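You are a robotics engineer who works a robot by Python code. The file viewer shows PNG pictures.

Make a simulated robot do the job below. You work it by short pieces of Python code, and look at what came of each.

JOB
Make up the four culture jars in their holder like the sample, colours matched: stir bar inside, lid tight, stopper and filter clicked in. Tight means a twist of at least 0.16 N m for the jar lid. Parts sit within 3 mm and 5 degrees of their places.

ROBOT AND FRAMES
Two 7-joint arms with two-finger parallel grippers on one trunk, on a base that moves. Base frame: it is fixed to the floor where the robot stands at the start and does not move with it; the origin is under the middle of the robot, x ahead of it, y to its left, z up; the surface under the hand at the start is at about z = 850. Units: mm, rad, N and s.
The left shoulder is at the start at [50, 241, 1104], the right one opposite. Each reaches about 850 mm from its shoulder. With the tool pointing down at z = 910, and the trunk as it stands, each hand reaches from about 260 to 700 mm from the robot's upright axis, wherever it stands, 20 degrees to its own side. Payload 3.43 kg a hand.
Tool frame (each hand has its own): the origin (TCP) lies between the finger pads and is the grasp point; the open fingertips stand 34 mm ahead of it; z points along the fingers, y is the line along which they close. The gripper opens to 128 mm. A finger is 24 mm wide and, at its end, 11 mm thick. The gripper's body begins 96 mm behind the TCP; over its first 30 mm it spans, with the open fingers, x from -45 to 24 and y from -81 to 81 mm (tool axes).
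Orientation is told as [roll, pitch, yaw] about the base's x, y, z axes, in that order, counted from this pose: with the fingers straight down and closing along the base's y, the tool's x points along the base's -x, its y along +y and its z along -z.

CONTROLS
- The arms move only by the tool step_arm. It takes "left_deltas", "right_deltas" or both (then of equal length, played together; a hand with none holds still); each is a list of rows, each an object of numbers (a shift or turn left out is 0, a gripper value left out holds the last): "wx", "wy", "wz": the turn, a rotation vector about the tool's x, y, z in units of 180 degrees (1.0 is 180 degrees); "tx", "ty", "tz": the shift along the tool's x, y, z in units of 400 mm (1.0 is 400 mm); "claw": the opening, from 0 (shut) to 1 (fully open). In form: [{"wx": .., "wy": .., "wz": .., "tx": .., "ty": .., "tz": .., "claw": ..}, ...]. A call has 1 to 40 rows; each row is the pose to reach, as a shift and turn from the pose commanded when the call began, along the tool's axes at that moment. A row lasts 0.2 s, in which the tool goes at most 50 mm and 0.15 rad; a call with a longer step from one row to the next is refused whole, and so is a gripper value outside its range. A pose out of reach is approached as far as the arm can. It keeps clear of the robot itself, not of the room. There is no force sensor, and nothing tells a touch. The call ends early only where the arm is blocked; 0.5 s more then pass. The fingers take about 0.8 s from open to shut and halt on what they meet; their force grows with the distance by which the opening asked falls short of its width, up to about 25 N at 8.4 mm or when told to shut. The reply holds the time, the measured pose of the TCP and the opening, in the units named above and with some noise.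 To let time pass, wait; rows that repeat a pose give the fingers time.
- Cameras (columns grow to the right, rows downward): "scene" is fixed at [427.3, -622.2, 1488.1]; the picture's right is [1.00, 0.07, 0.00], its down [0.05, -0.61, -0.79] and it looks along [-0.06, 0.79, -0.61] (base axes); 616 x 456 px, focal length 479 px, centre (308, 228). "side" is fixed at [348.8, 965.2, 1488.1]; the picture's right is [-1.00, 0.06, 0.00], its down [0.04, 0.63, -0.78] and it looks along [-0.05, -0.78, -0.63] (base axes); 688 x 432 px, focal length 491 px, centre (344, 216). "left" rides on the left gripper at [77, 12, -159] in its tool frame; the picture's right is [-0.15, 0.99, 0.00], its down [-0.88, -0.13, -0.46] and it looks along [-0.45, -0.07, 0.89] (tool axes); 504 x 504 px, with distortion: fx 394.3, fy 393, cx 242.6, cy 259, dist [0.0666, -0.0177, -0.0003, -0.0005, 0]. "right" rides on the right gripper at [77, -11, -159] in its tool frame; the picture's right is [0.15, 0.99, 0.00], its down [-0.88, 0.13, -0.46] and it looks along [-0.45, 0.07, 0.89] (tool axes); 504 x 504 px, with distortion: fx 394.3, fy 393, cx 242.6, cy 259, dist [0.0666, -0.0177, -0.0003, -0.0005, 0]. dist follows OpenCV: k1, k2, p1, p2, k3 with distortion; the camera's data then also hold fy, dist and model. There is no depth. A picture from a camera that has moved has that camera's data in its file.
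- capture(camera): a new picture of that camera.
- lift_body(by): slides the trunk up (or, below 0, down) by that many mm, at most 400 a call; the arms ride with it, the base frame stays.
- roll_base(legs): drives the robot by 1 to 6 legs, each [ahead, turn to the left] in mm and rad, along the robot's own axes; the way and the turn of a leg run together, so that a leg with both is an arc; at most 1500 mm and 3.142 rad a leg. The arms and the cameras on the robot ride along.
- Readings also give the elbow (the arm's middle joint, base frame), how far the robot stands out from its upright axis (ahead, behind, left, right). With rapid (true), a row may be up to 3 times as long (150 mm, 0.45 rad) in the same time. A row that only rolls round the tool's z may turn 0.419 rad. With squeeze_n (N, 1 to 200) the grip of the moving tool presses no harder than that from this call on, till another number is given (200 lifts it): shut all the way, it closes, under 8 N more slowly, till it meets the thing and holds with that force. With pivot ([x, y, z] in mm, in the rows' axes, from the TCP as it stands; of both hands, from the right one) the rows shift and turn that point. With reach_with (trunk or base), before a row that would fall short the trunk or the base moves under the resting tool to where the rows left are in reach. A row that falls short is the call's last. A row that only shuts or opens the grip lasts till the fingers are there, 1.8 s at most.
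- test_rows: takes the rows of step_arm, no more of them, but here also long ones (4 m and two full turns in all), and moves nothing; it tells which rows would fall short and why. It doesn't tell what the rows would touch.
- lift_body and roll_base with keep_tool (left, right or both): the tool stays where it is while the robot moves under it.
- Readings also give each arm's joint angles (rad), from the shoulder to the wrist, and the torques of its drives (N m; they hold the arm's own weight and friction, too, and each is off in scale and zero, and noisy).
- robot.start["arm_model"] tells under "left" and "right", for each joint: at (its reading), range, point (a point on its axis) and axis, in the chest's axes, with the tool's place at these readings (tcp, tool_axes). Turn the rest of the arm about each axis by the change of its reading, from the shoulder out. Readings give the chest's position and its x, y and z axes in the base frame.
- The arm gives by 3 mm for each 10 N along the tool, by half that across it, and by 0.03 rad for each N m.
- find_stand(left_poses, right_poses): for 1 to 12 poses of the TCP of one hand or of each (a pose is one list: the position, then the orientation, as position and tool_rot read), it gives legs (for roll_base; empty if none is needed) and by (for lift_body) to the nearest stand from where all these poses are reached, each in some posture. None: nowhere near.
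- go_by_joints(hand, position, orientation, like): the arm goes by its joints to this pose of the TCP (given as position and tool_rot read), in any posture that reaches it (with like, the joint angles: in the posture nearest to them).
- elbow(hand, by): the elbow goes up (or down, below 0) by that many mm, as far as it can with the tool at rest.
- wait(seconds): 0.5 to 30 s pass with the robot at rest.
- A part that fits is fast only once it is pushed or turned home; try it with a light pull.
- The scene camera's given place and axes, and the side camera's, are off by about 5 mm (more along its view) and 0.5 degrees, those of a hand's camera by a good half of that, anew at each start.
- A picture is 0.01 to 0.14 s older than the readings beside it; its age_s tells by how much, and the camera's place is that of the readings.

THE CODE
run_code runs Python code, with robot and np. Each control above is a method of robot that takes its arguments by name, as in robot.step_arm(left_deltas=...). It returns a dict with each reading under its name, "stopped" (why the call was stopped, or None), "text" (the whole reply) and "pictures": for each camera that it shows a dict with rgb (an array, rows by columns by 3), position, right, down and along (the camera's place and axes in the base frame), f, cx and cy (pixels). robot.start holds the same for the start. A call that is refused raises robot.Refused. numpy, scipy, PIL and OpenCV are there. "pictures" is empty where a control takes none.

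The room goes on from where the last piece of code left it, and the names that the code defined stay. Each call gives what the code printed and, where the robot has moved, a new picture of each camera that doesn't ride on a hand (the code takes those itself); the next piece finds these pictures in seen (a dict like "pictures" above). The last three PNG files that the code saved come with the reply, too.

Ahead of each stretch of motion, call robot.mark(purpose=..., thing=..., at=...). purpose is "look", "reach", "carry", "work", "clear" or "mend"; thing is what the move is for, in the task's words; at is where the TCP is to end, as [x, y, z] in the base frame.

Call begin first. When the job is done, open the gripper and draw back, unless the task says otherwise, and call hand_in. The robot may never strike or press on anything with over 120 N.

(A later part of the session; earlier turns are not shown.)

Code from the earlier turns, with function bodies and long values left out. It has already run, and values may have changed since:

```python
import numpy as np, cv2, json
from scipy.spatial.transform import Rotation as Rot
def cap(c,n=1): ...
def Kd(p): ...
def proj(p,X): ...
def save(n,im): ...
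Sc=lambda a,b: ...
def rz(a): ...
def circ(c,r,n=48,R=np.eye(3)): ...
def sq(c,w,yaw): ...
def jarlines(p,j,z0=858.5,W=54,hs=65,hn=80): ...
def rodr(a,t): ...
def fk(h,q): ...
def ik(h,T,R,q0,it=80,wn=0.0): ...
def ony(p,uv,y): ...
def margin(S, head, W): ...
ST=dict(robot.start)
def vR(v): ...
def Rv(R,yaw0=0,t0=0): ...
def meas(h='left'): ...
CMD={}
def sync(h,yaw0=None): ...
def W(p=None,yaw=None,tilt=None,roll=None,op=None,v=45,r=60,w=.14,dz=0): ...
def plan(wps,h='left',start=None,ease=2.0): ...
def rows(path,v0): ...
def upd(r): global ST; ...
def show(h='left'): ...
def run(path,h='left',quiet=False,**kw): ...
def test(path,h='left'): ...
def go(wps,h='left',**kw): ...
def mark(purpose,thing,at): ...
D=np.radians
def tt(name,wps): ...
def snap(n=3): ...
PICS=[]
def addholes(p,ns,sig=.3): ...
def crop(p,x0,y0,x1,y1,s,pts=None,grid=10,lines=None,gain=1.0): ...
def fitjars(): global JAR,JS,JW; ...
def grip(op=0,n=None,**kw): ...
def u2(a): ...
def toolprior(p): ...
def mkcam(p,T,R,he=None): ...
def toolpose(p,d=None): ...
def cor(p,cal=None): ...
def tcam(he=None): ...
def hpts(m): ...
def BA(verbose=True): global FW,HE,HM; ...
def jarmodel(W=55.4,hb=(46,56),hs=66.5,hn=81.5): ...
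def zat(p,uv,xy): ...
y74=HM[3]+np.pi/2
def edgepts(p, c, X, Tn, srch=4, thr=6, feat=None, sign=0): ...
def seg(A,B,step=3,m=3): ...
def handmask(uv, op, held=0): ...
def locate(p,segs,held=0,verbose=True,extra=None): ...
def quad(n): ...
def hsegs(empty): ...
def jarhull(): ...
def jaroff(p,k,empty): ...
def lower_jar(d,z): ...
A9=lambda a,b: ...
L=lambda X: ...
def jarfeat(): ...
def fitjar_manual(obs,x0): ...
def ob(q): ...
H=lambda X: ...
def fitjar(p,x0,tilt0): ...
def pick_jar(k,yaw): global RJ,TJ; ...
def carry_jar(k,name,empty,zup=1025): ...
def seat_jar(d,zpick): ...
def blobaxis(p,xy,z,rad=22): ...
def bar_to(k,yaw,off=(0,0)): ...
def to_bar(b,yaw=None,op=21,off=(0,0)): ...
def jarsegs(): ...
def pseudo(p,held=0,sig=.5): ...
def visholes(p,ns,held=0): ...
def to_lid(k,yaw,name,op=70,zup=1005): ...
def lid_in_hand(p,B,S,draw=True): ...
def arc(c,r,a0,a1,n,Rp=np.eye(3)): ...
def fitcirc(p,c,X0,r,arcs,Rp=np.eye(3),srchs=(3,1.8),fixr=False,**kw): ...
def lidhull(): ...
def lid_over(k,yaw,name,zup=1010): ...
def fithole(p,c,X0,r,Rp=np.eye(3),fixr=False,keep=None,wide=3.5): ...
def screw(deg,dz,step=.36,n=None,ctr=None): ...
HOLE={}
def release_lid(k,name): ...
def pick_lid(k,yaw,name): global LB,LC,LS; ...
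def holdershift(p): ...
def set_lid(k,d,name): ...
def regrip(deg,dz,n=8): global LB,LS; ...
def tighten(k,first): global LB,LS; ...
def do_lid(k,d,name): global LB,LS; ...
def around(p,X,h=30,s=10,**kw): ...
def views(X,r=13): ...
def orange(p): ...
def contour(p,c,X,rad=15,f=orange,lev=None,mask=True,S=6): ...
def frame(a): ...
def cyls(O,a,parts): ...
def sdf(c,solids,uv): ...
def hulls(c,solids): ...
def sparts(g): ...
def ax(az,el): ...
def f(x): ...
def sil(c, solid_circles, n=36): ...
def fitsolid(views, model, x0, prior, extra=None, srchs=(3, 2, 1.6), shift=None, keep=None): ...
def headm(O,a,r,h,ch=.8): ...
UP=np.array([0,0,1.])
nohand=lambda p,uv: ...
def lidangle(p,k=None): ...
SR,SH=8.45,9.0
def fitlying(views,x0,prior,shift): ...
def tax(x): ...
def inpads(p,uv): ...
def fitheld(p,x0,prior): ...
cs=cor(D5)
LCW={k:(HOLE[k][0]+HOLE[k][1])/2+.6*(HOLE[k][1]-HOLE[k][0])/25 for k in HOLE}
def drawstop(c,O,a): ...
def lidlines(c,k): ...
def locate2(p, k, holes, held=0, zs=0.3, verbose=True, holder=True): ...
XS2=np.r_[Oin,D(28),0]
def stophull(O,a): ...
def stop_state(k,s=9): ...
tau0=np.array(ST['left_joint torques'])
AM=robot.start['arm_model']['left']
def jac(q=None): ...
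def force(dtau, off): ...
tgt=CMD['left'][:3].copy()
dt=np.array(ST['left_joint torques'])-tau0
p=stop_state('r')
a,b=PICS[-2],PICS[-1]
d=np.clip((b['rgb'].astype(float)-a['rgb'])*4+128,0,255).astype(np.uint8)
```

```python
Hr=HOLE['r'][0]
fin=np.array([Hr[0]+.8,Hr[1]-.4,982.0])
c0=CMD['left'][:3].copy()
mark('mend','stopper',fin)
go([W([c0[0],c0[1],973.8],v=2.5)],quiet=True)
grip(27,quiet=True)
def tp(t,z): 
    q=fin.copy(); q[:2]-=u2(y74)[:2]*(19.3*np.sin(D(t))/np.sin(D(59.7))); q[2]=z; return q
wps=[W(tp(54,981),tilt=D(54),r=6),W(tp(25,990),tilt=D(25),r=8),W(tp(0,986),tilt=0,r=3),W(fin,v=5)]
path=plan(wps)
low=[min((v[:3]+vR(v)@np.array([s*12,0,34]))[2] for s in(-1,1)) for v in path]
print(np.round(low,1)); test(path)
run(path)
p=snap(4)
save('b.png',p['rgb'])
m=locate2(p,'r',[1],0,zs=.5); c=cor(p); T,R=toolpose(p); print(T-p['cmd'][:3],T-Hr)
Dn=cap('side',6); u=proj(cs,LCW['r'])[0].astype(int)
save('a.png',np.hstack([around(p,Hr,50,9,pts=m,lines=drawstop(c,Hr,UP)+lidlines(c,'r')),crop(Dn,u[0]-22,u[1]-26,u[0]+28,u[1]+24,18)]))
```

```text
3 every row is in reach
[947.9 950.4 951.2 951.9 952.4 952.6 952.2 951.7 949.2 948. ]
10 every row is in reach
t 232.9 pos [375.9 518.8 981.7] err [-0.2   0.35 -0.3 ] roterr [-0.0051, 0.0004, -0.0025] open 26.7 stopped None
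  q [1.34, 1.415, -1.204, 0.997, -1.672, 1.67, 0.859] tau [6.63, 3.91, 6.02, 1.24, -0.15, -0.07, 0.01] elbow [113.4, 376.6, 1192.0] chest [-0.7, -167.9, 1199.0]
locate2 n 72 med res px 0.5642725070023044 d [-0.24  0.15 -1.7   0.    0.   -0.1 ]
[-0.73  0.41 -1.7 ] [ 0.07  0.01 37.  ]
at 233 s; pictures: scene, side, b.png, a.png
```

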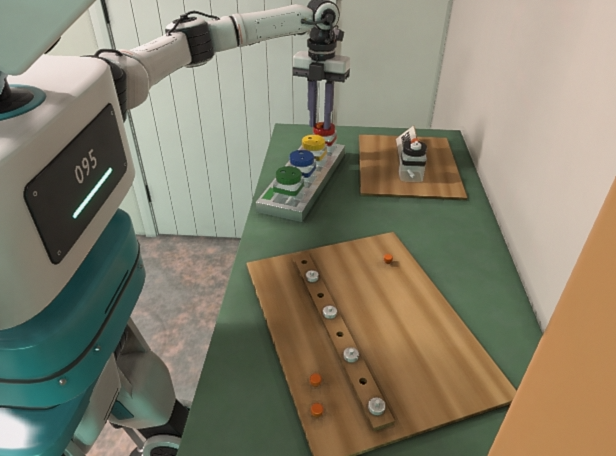

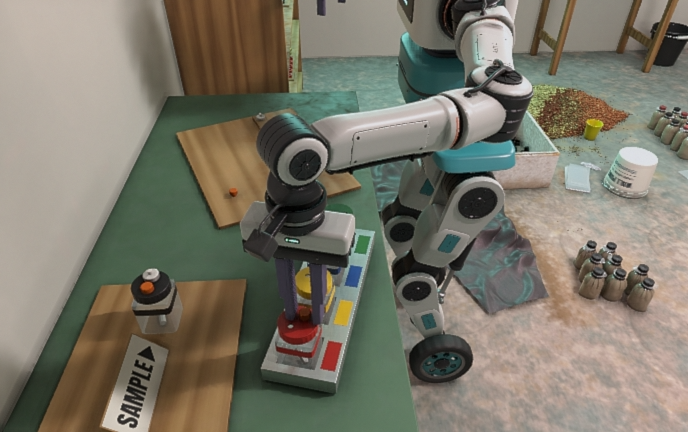

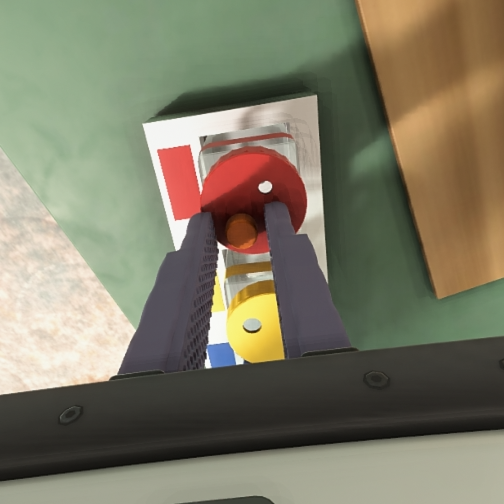

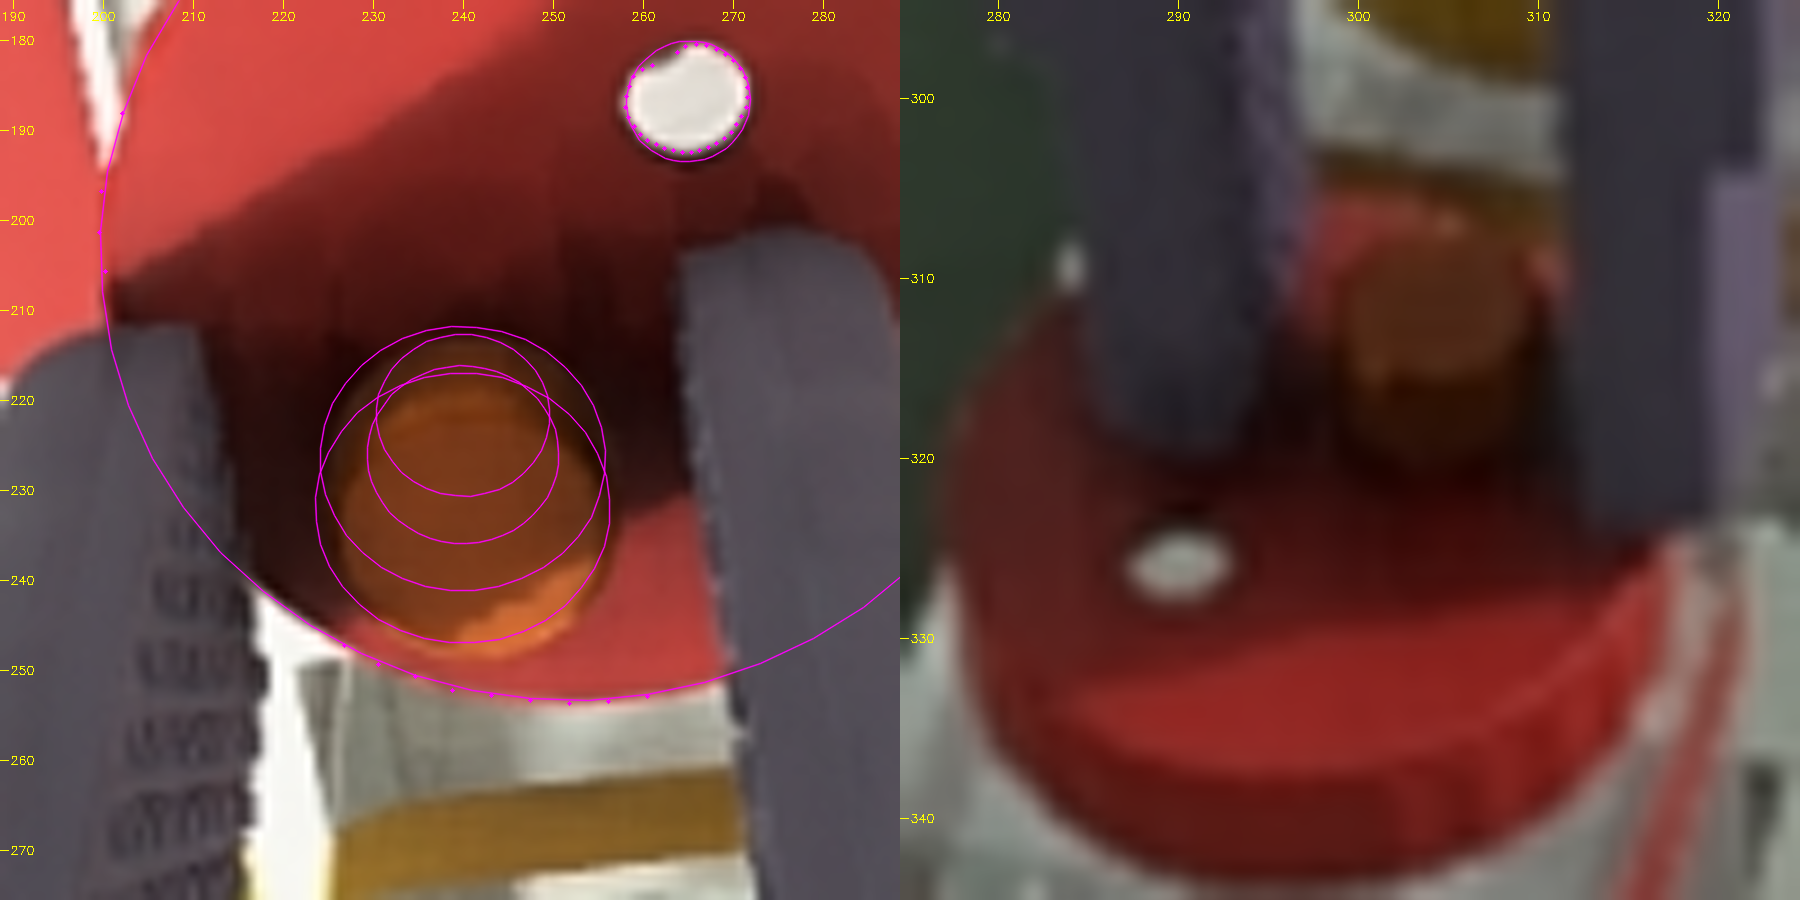

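```python
Dn=cap('side',10); Sn=cap('scene',10)
u=proj(cs,LCW['r'])[0].astype(int)
im1=crop(Dn,u[0]-22,u[1]-26,u[0]+28,u[1]+24,16,lines=drawstop(cs,Hr,UP)[:2]+lidlines(cs,'r')[1:],gain=1.8)
im2=crop(Dn,130,262,180,312,16,gain=1.3)
save('a.png',np.hstack([im1,im2]))
csn=cor(Sn); u=proj(csn,LCW['r'])[0].astype(int)
save('b.png',np.hstack([crop(Sn,u[0]-18,u[1]-18,u[0]+18,u[1]+18,22,lines=drawstop(csn,Hr,UP)[:2]+lidlines(csn,'r')[1:],gain=1.5),crop(Sn,396,130,432,166,22)]))
save('c.png',np.hstack([around(p,Hr,30,14,gain=2.5),around(p,Hr,30,14,gain=2.5,lines=drawstop(c,Hr+[0,0,2],UP)[:2]+lidlines(c,'r')[1:])]))
```

```text
at 233 s; pictures: a.png, b.png, c.png
```

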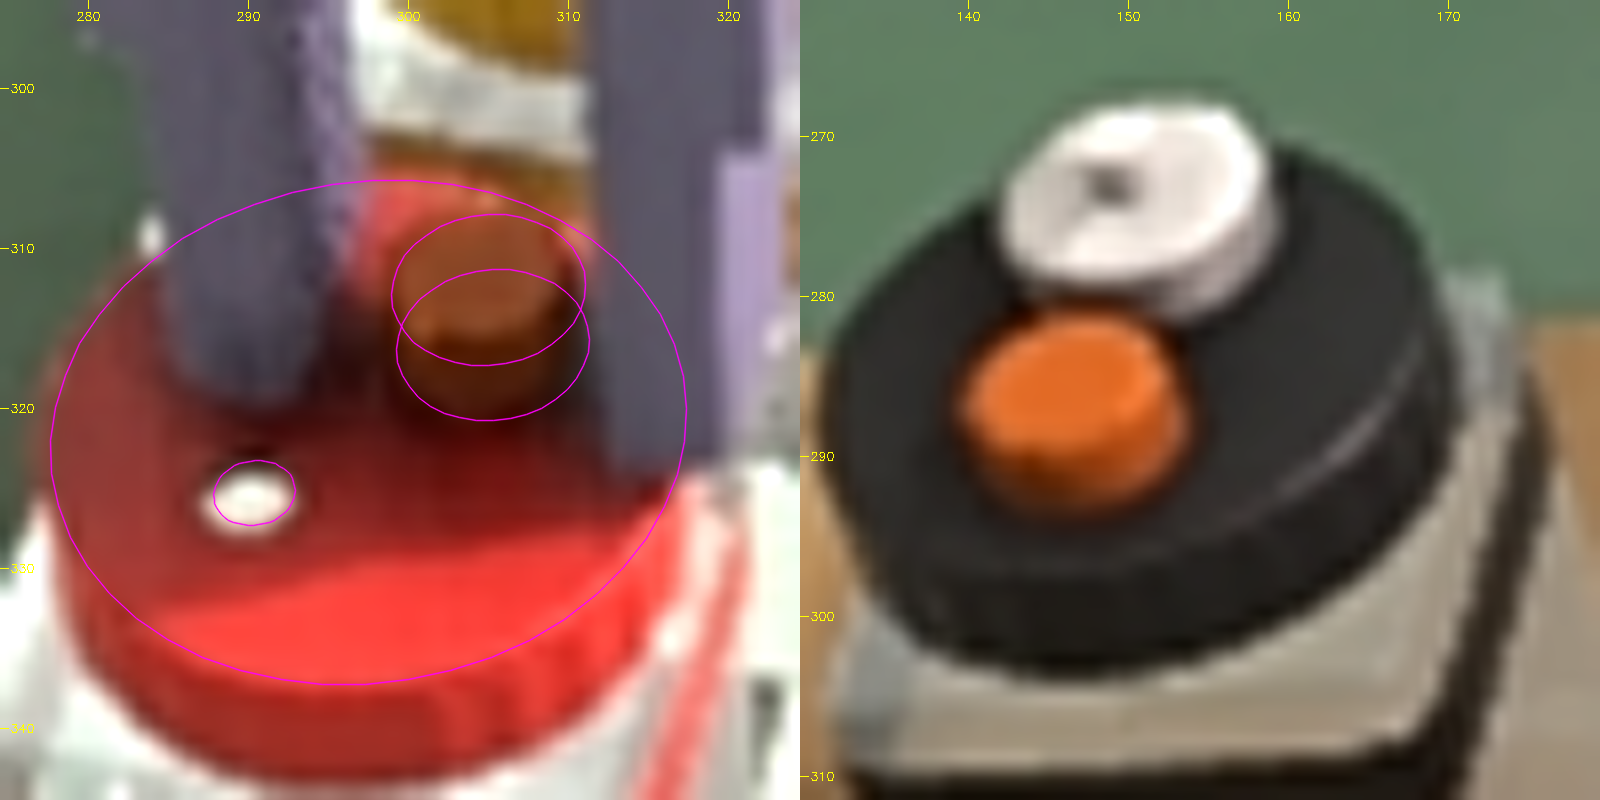

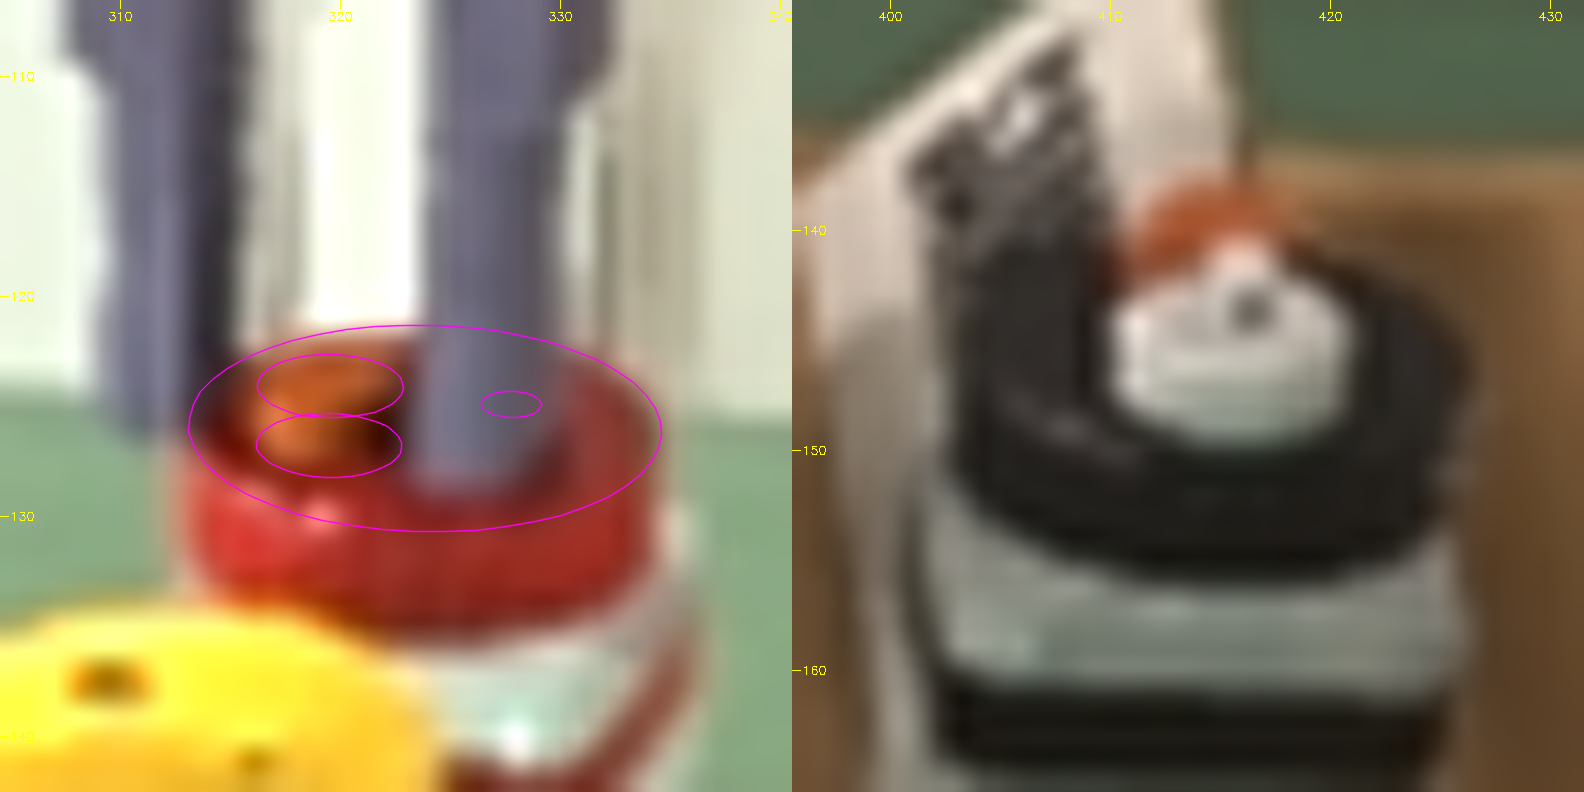

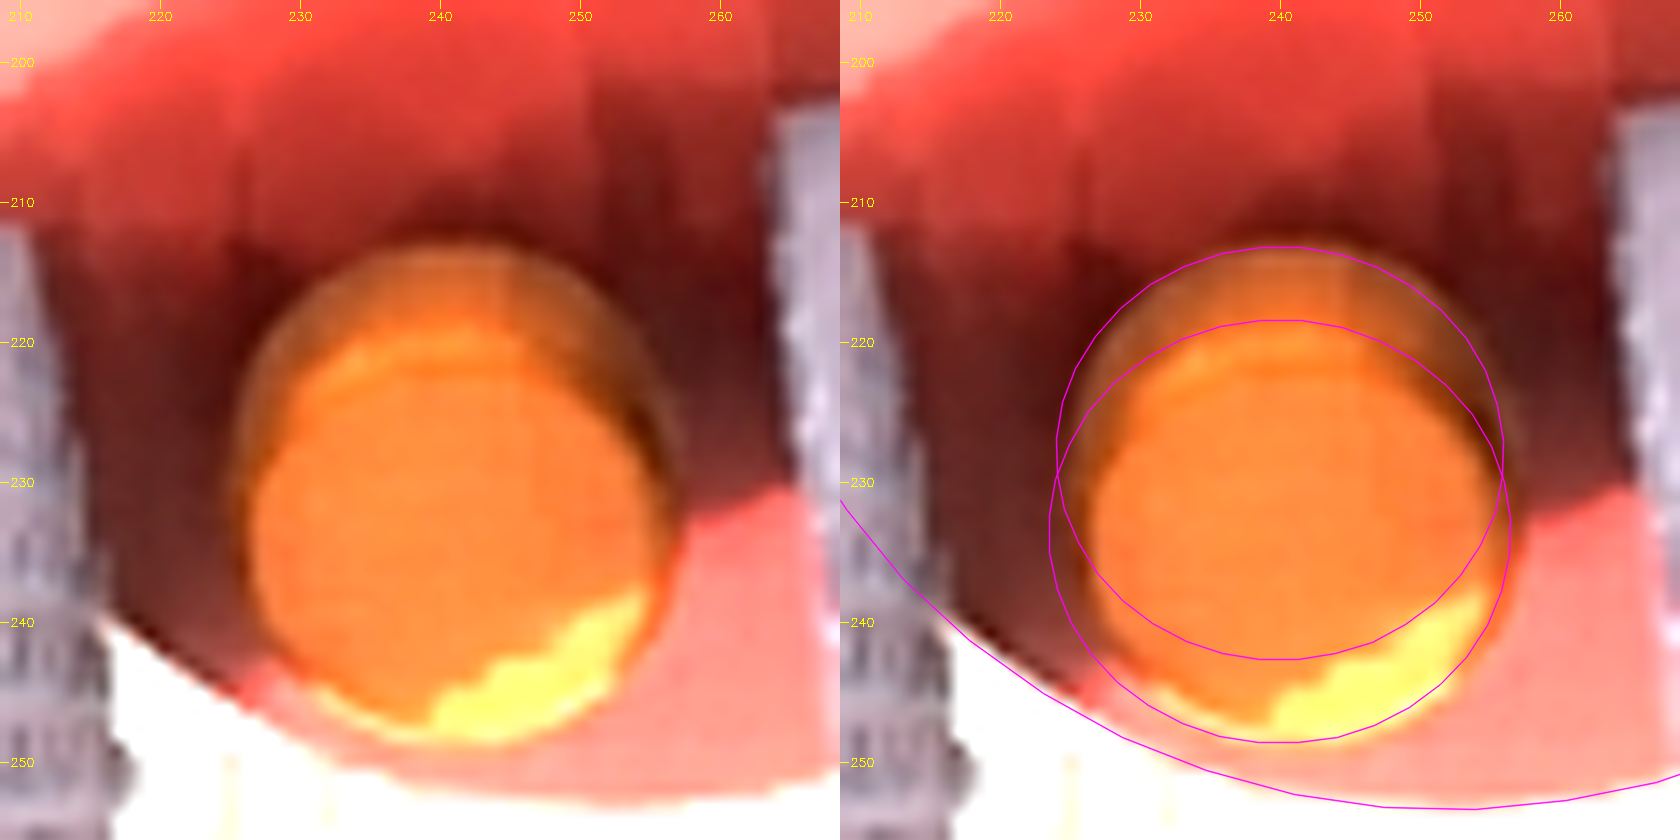

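```python
def diffpic(a,b,name='b.png',box=(190,160,320,290)):
    x0,y0,x1,y1=box
    d=np.clip((b['rgb'].astype(float)-a['rgb'])*3+128,0,255).astype(np.uint8)
    save(name,np.hstack([cv2.resize(x[y0:y1,x0:x1],None,fx=5,fy=5,interpolation=cv2.INTER_CUBIC) for x in (a['rgb'],b['rgb'],d)]))
mark('work','stopper',CMD['left'][:3]-[0,0,7])
grip(0,n=25)
tau0=np.array(ST['left_joint torques']); zc=CMD['left'][2]
pa=snap(3)
go([W(dz=-7,v=2)])
print(force(np.array(ST['left_joint torques'])-tau0,np.array([0,0,-34.]))[0])
pb=snap(3); diffpic(pa,pb)
for p in (pa,pb):
    m=locate2(p,'r',[1],0,zs=3); print(toolpose(p)[0]-Hr)
```

```text
t 233.7 pos [374.3 520.4 981.3] err [-1.8   1.95 -0.7 ] roterr [-0.0032, -0.0001, -0.0025] open 15.4 stopped None
  q [1.34, 1.414, -1.203, 0.995, -1.674, 1.67, 0.855] tau [7.62, 3.77, 6.38, 1.57, -0.07, 0.02, -0.04] elbow [113.4, 376.6, 1192.0] chest [-0.9, -167.9, 1199.0]
6 every row is in reach
t 235.0 pos [374.6 520.2 980.4] err [-1.5   1.75  5.4 ] roterr [-0.0021, -0.0036, -0.0025] open 15.4 stopped None
  q [1.332, 1.415, -1.203, 0.995, -1.669, 1.66, 0.857] tau [3.19, 2.09, 3.41, 1.27, 0.35, -0.13, -0.04] elbow [113.4, 376.6, 1192.0] chest [-1.7, -169.5, 1199.3]
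[-0.47  0.55 13.02]
locate2 n 60 med res px 0.522087688293186 d [ 1.13 -0.39 -1.55 -0.   -0.01 -0.18]
[ 0.36  0.5  36.98]
locate2 n 55 med res px 0.34935991982514686 d [ 1.25 -0.83 -3.51 -0.01 -0.   -0.11]
[ 0.36 -0.3  33.98]
at 235 s; pictures: scene, side, b.png
```

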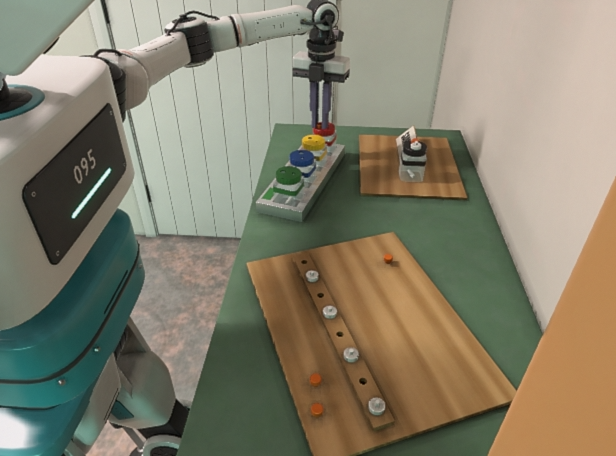

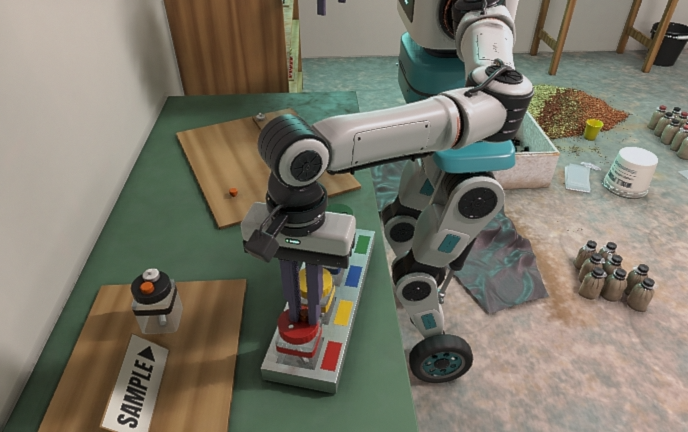

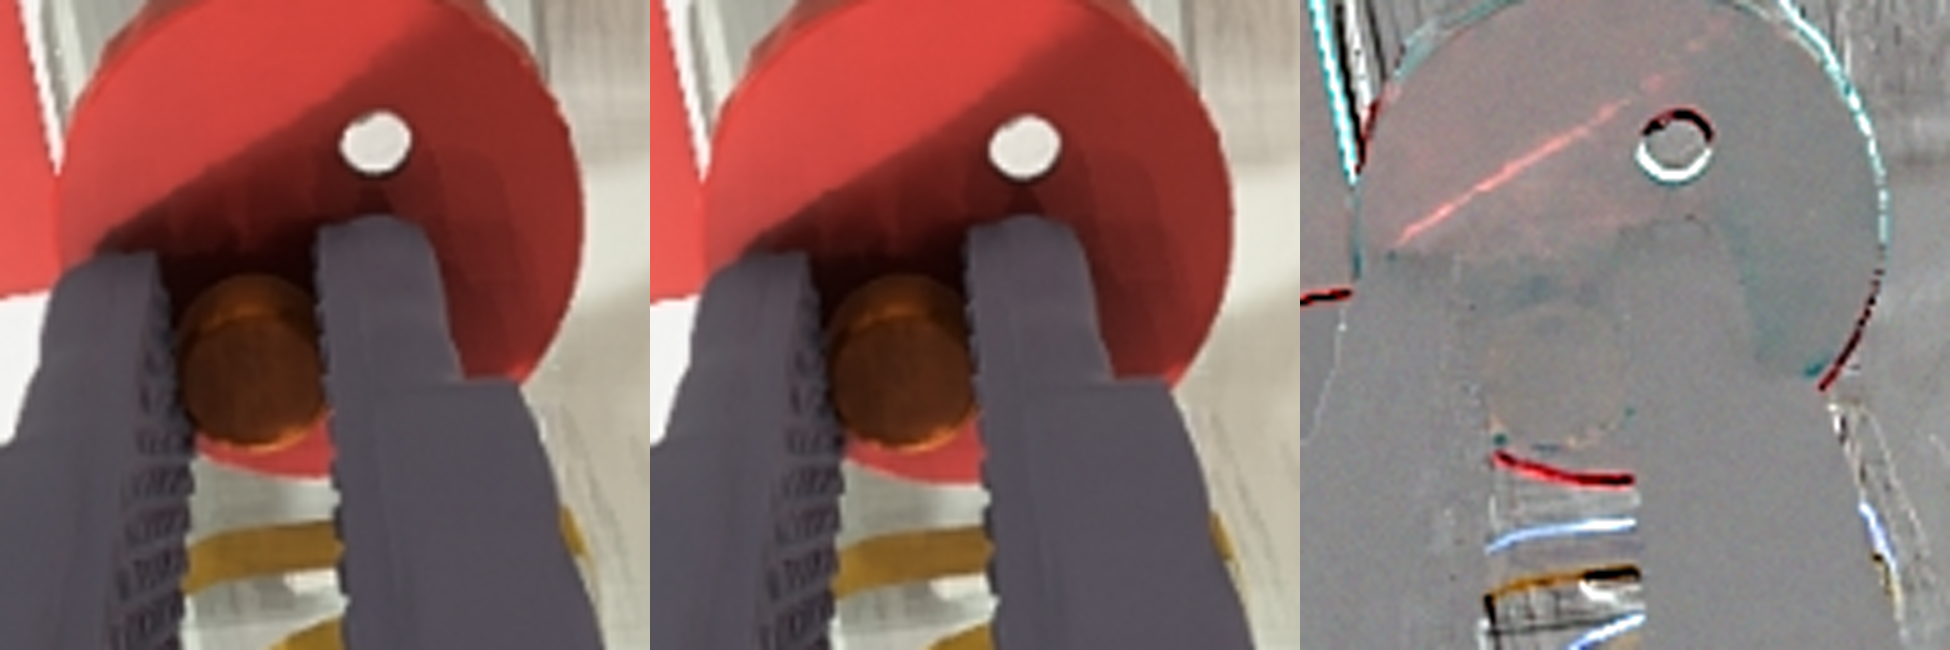

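```python
tgt=CMD['left'][:3].copy(); tgt[2]=zc+2
mark('work','stopper',tgt)
go([W(tgt,v=3)])
print(force(np.array(ST['left_joint torques'])-tau0,np.array([0,0,-34.]))[0])
pc=snap(3); diffpic(pb,pc)
```

```text
5 every row is in reach
t 236.3 pos [374.8 519.5 984.6] err [-1.3   1.05  0.6 ] roterr [-0.0043, 0.0033, -0.0025] open 15.4 stopped None
  q [1.34, 1.414, -1.197, 0.993, -1.677, 1.676, 0.855] tau [8.08, 2.95, 6.35, 0.9, -0.1, 0.11, -0.13] elbow [114.0, 376.9, 1191.7] chest [-0.9, -168.7, 1199.0]
[-1.09 -0.27  0.43]
at 236 s; pictures: scene, side, b.png
```

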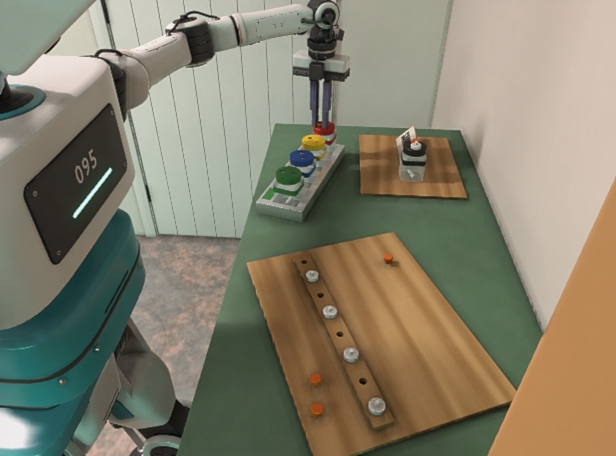

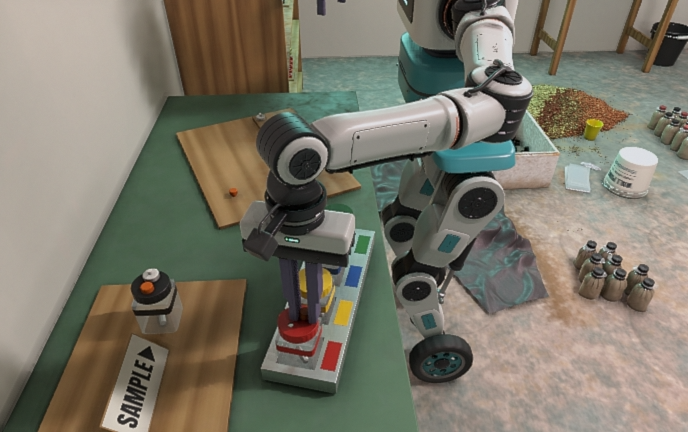

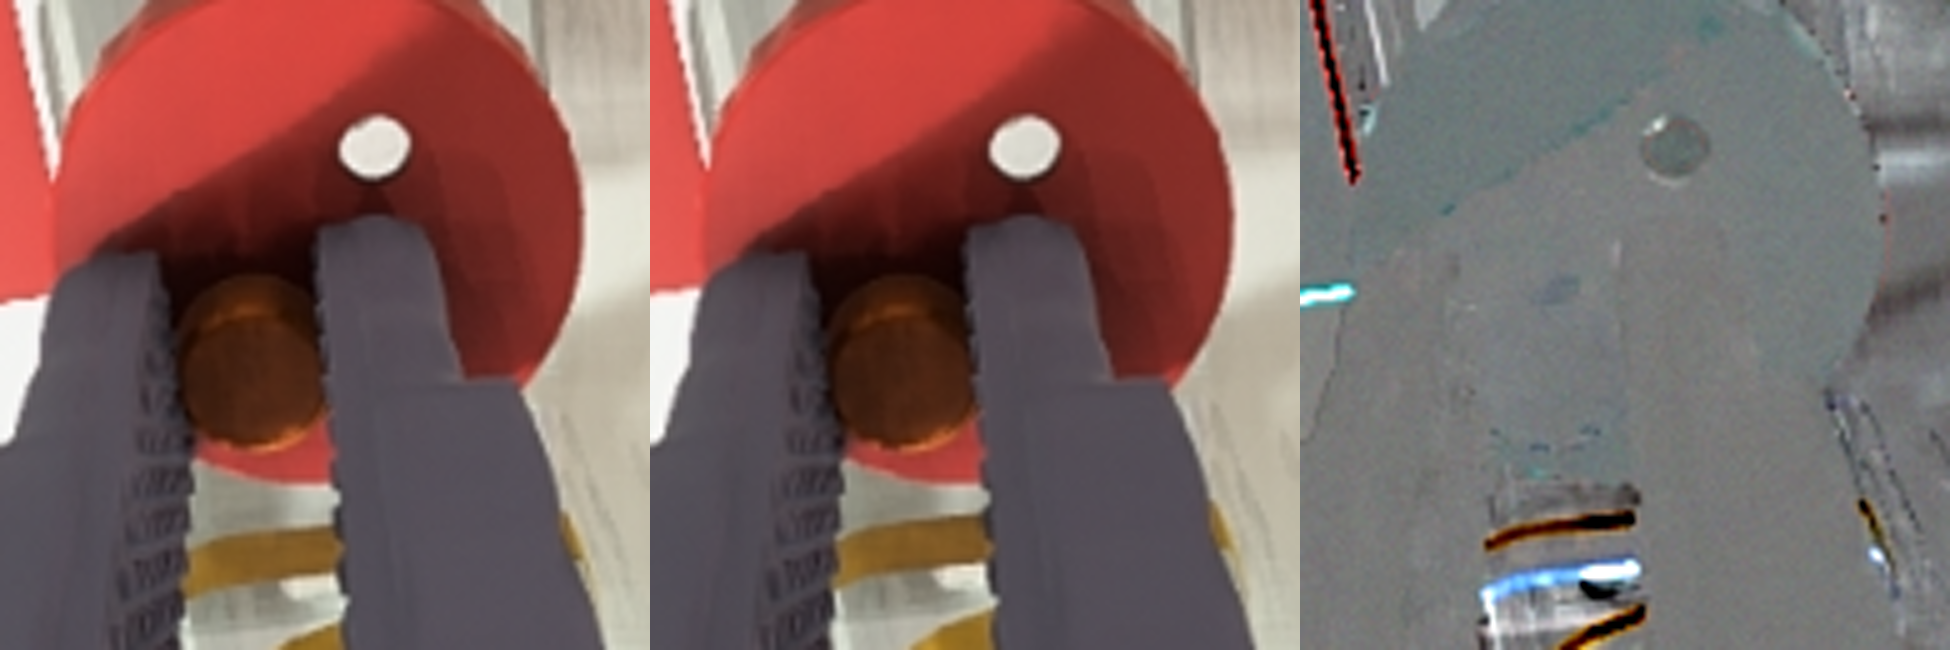

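```python
def leave_to(X,yaw,op,thing,zlook,op0=None,zc=1012,**kw):
    # rise from where we let go, fly over to X and come down to the height zlook
    c=CMD['left']; tgt=np.array([X[0],X[1],zlook])
    mark('reach',thing,tgt)
    go([W([c[0],c[1],zc],op=op0,r=18,v=25),W([X[0],X[1],max(zlook+45,zc-25)],yaw=yaw,op=op,r=50),W(tgt,v=30)],**kw)
mark('work','stopper',[*CMD['left'][:2],980.7])
go([W([*CMD['left'][:2],980.7],v=3)],quiet=True)
mark('clear','stopper',CMD['left'])
grip(32,quiet=True)
S3=np.array([532.6,106.8,863.7])
leave_to(S3,D(205),32,'stopper',925)
p=snap(4); save('b.png',p['rgb'])
def see_stop(p,X,sr=(7,3,1.8)):
    c=cor(p)
    x,sh,ms,e=fitsolid([(p,c)],lambda x:headm(np.r_[x,863.7],UP,SR,SH),np.array(X[:2]),np.array([3,3.]),keep=lambda p,uv:~inpads(p,uv),srchs=sr)
    O=np.r_[x,863.7]; T,R=toolpose(p); print('stopper',O,'res',e,len(ms[0]),'tool-cmd',T-p['cmd'][:3])
    save('a.png',around(p,O+[0,0,4],35,12,pts=ms[0],lines=drawstop(c,O,UP)))
    return O-(T-p['cmd'][:3])
O=see_stop(p,S3)
```

```text
3 every row is in reach
15 every row is in reach
t 241.3 pos [533.4 107.3 925.5] err [0.8 0.5 0.5] roterr [-0.0067, 0.0002, 0.0043] open 31.6 stopped None
  q [1.326, 0.752, -1.306, 1.424, -1.754, 1.635, 1.077] tau [13.61, 0.96, 7.18, 2.34, 0.0, -0.05, -0.04] elbow [283.1, 269.5, 1143.1] chest [-1.3, -168.6, 1197.3]
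stopper [532.58 106.37 863.7 ] res 0.08113703928915858 35 tool-cmd [0.36 0.3  0.51]
at 241 s; pictures: scene, side, b.png, a.png
```

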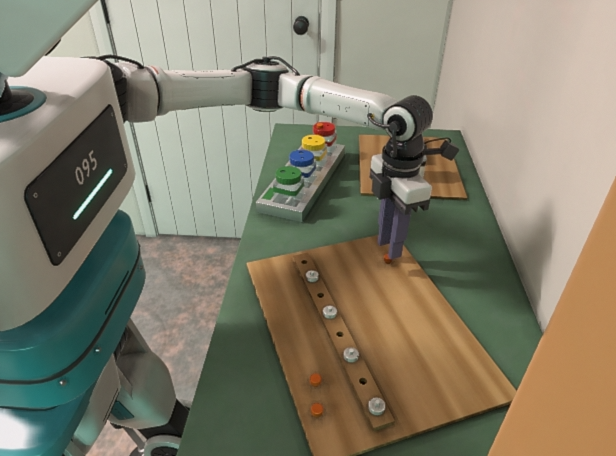

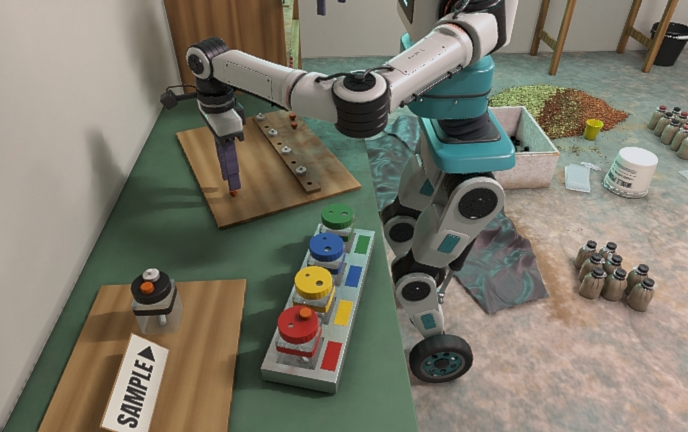

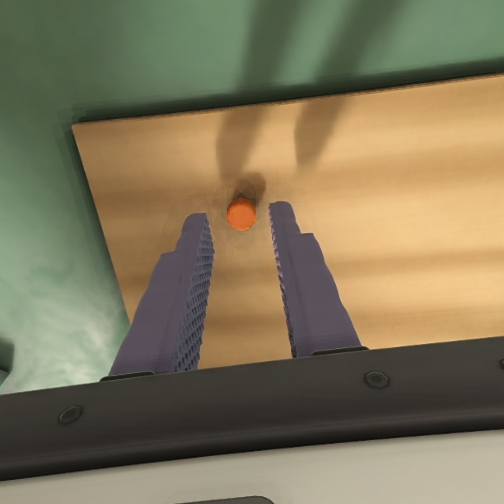

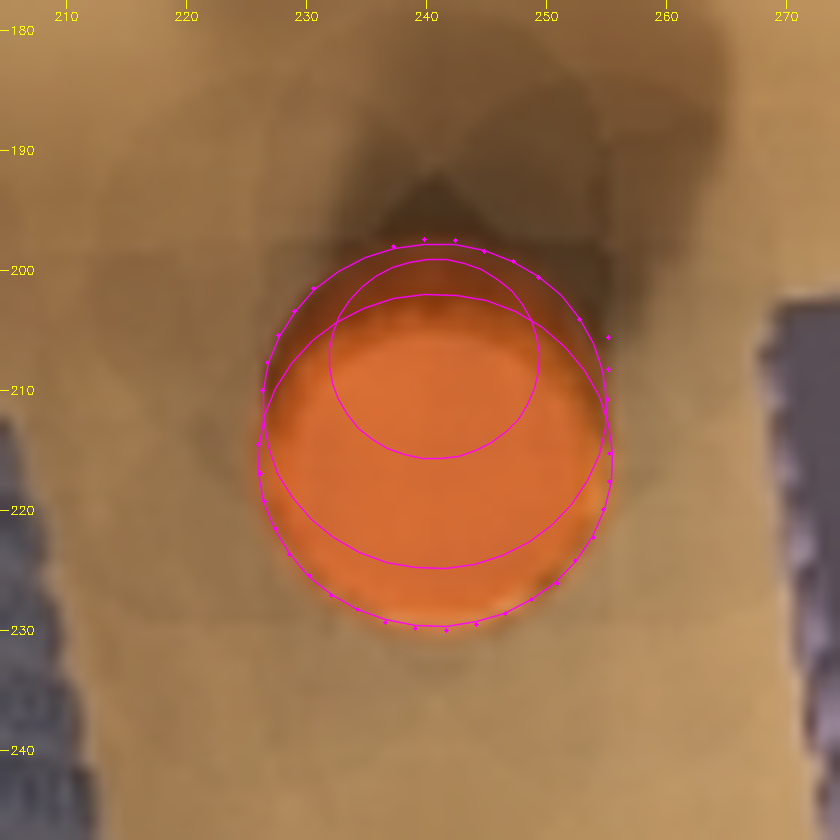

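```python
HZ=38.3
def pick_stop(O):
    tgt=np.array([O[0],O[1],863.7+HZ]); mark('reach','stopper',tgt)
    go([W(tgt,op=24,v=10)],quiet=True)
    grip(0,n=25)
    p=snap(3)
    x,m=fitheld(p,[0,0,HZ,np.pi/2,0],[2,.5,.05,.02,.02])
    assert 14<ST['left_opening']<17
    return x,p
def carry_part(H,yaw,xin,thing,hover,zc=1018,off=(.7,-.7)):
    c=CMD['left']; v=c.copy(); v[3]=yaw
    tgt=H+[off[0],off[1],hover]-vR(v)@xin[:3]
    mark('carry',thing,tgt-[0,0,hover])
    go([W([c[0],c[1],c[2]+45],r=25,v=25),W([*(c[:2]+(tgt[:2]-c[:2])*.45),zc],yaw=(c[3]+yaw)/2,r=60),W([tgt[0],tgt[1],zc+4],yaw=yaw,r=20),W(tgt,v=15)])
XS,p=pick_stop(O)
save('b.png',around(p,toolpose(p)[0]+toolpose(p)[1]@XS[:3],40,10,lines=drawstop(tcam(),XS[:3],tax(XS))))
carry_part(HOLE['y'][0],D(205),XS,'stopper',14)
def see_hole(k,j,xin,hull,draw,holes):
    p=snap(4); m=locate2(p,k,holes,hull,zs=.3); T,R=toolpose(p); c=cor(p)
    O=T+R@xin[:3]; e=O-HOLE[k][j]; print('O-hole',e,'tool-cmd',T-p['cmd'][:3])
    save('a.png',around(p,LCW[k],62,8,pts=m,lines=draw(c,O,R@tax(xin))+lidlines(c,k)))
    return e,p
e,p=see_hole('y',0,XS,stophull(XS[:3],tax(XS)),drawstop,[0,1])
print(fitheld(p,XS,[2,.5,.05,.02,.02])[0])
```

```text
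5 every row is in reach
t 243.4 pos [532.9 106.2 902.1] err [0.68 0.12 0.1 ] roterr [-0.0071, 0.0011, 0.0043] open 15.4 stopped None
  q [1.288, 0.747, -1.319, 1.414, -1.777, 1.592, 1.073] tau [14.13, 1.46, 7.05, 1.57, -0.03, 0.0, -0.08] elbow [279.3, 268.2, 1134.6] chest [-1.4, -168.6, 1197.3]
held [ 0.87  0.09 38.3 ] [94.88 -1.96] 0.24454582551387957 42
14 every row is in reach
t 246.5 pos [353.9 454.8 995.2] err [-0.69 -0.69 -0.4 ] roterr [-0.0013, 0.0027, 0.0013] open 15.4 stopped None
  q [1.302, 1.578, -1.199, 1.4, -1.585, 1.674, 0.257] tau [5.77, 3.39, 7.07, 0.73, 0.03, -0.08, -0.01] elbow [68.2, 382.0, 1202.4] chest [-0.9, -168.4, 1200.1]
locate2 n 73 med res px 0.27965596037146145 d [ 1.01  1.97 -0.01  0.02  0.    0.15]
O-hole [ 0.5   0.66 13.77] tool-cmd [-0.1   1.43 -0.23]
held [ 0.63  0.06 38.3 ] [93.43 -1.65] 0.244862822583257 41
[ 0.63  0.06 38.3   1.63 -0.03]
at 247 s; pictures: scene, side, b.png, a.png
```

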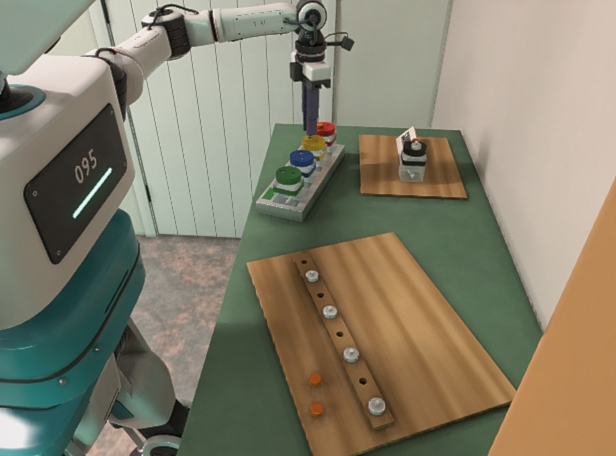

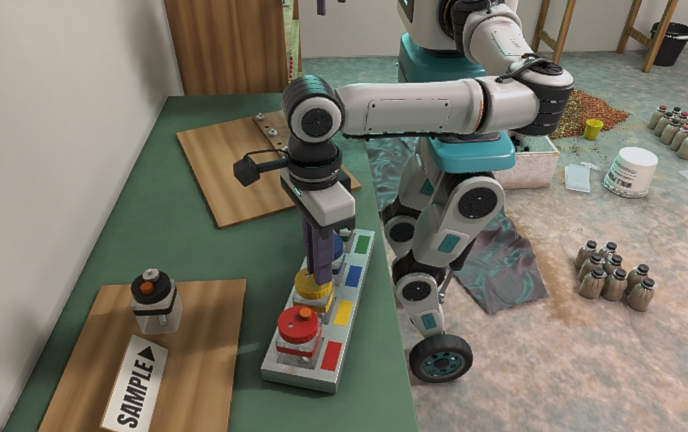

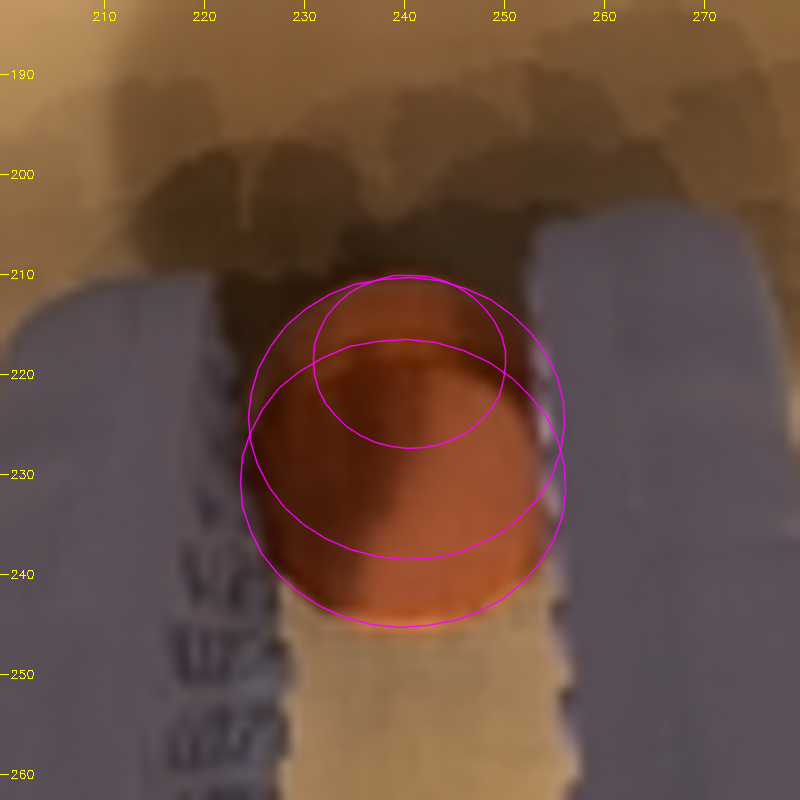

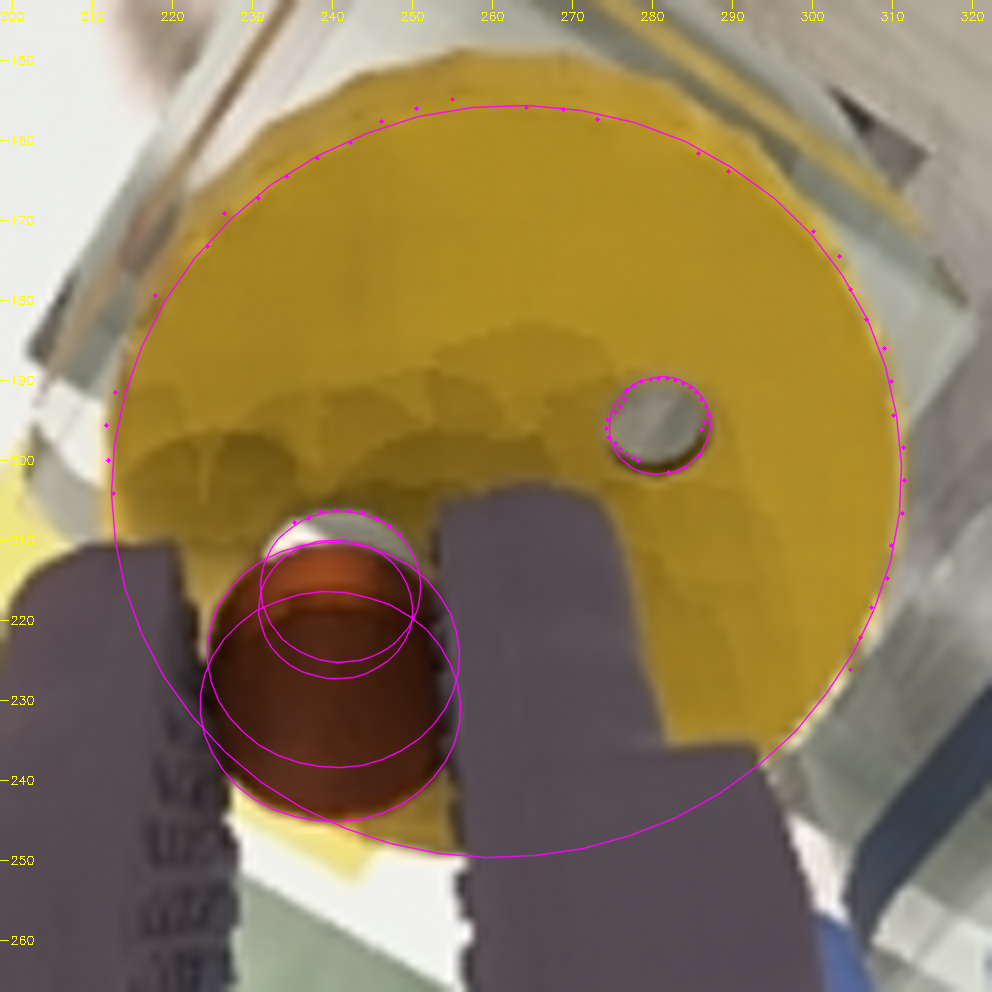

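```python
def held_stop(p):
    x,sh,ms,e=fitsolid([(p,tcam())],lambda x:headm(np.r_[x,HZ],np.array([0,0,-1.]),SR,SH),np.zeros(2),np.array([2,.4]),keep=lambda p,uv:~inpads(p,uv),srchs=(3,1.8,1.5))
    print('in hand',x,e,len(ms[0])); return np.r_[x,HZ,np.pi/2,0]
XS=held_stop(p); held_stop(PICS[-2])
T,R=toolpose(p); e=T+R@XS[:3]-HOLE['y'][0]; print(e)
def enter(e,gap,thing):
    c=CMD['left'][:3].copy(); seat=c-e
    mark('carry',thing,seat+[0,0,gap])
    t0=np.array(ST['left_joint torques']); z0=meas()[0][2]-c[2]
    go([W(seat+[0,0,9],r=2,v=4),W(seat+[0,0,gap],v=3)])
    print('give',meas()[0][2]-CMD['left'][2],'before',z0,'force',force(np.array(ST['left_joint torques'])-t0,np.array([0,0,-34.]))[0])
    return seat
seat=enter(e,2.5,'stopper')
e2,p=see_hole('y',0,XS,stophull(XS[:3],tax(XS)),drawstop,[1])
```

```text
in hand [ 0.46 -0.06] 0.10272378090865311 22
in hand [ 0.59 -0.05] 0.09855467416971138 20
[ 0.06  0.62 13.77]
6 every row is in reach
t 248.0 pos [353.4 454.8 984.2] err [-1.12 -0.07 -0.13] roterr [-0.0013, 0.0027, 0.0013] open 15.4 stopped None
  q [1.278, 1.581, -1.216, 1.405, -1.576, 1.634, 0.26] tau [5.61, 4.28, 7.15, 0.17, 0.03, -0.03, -0.07] elbow [64.5, 383.0, 1199.9] chest [-0.9, -168.5, 1200.1]
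give -0.13184853761026716 before -0.3992186404881295 force [ 0.89 -1.12 -0.63]
locate2 n 46 med res px 0.22502952780253394 d [-0.44  0.16 -4.77  0.01  0.01 -0.02]
O-hole [-1.55 -1.59 -2.2 ] tool-cmd [-1.65 -0.17 -4.93]
at 248 s; pictures: scene, side, a.png
```

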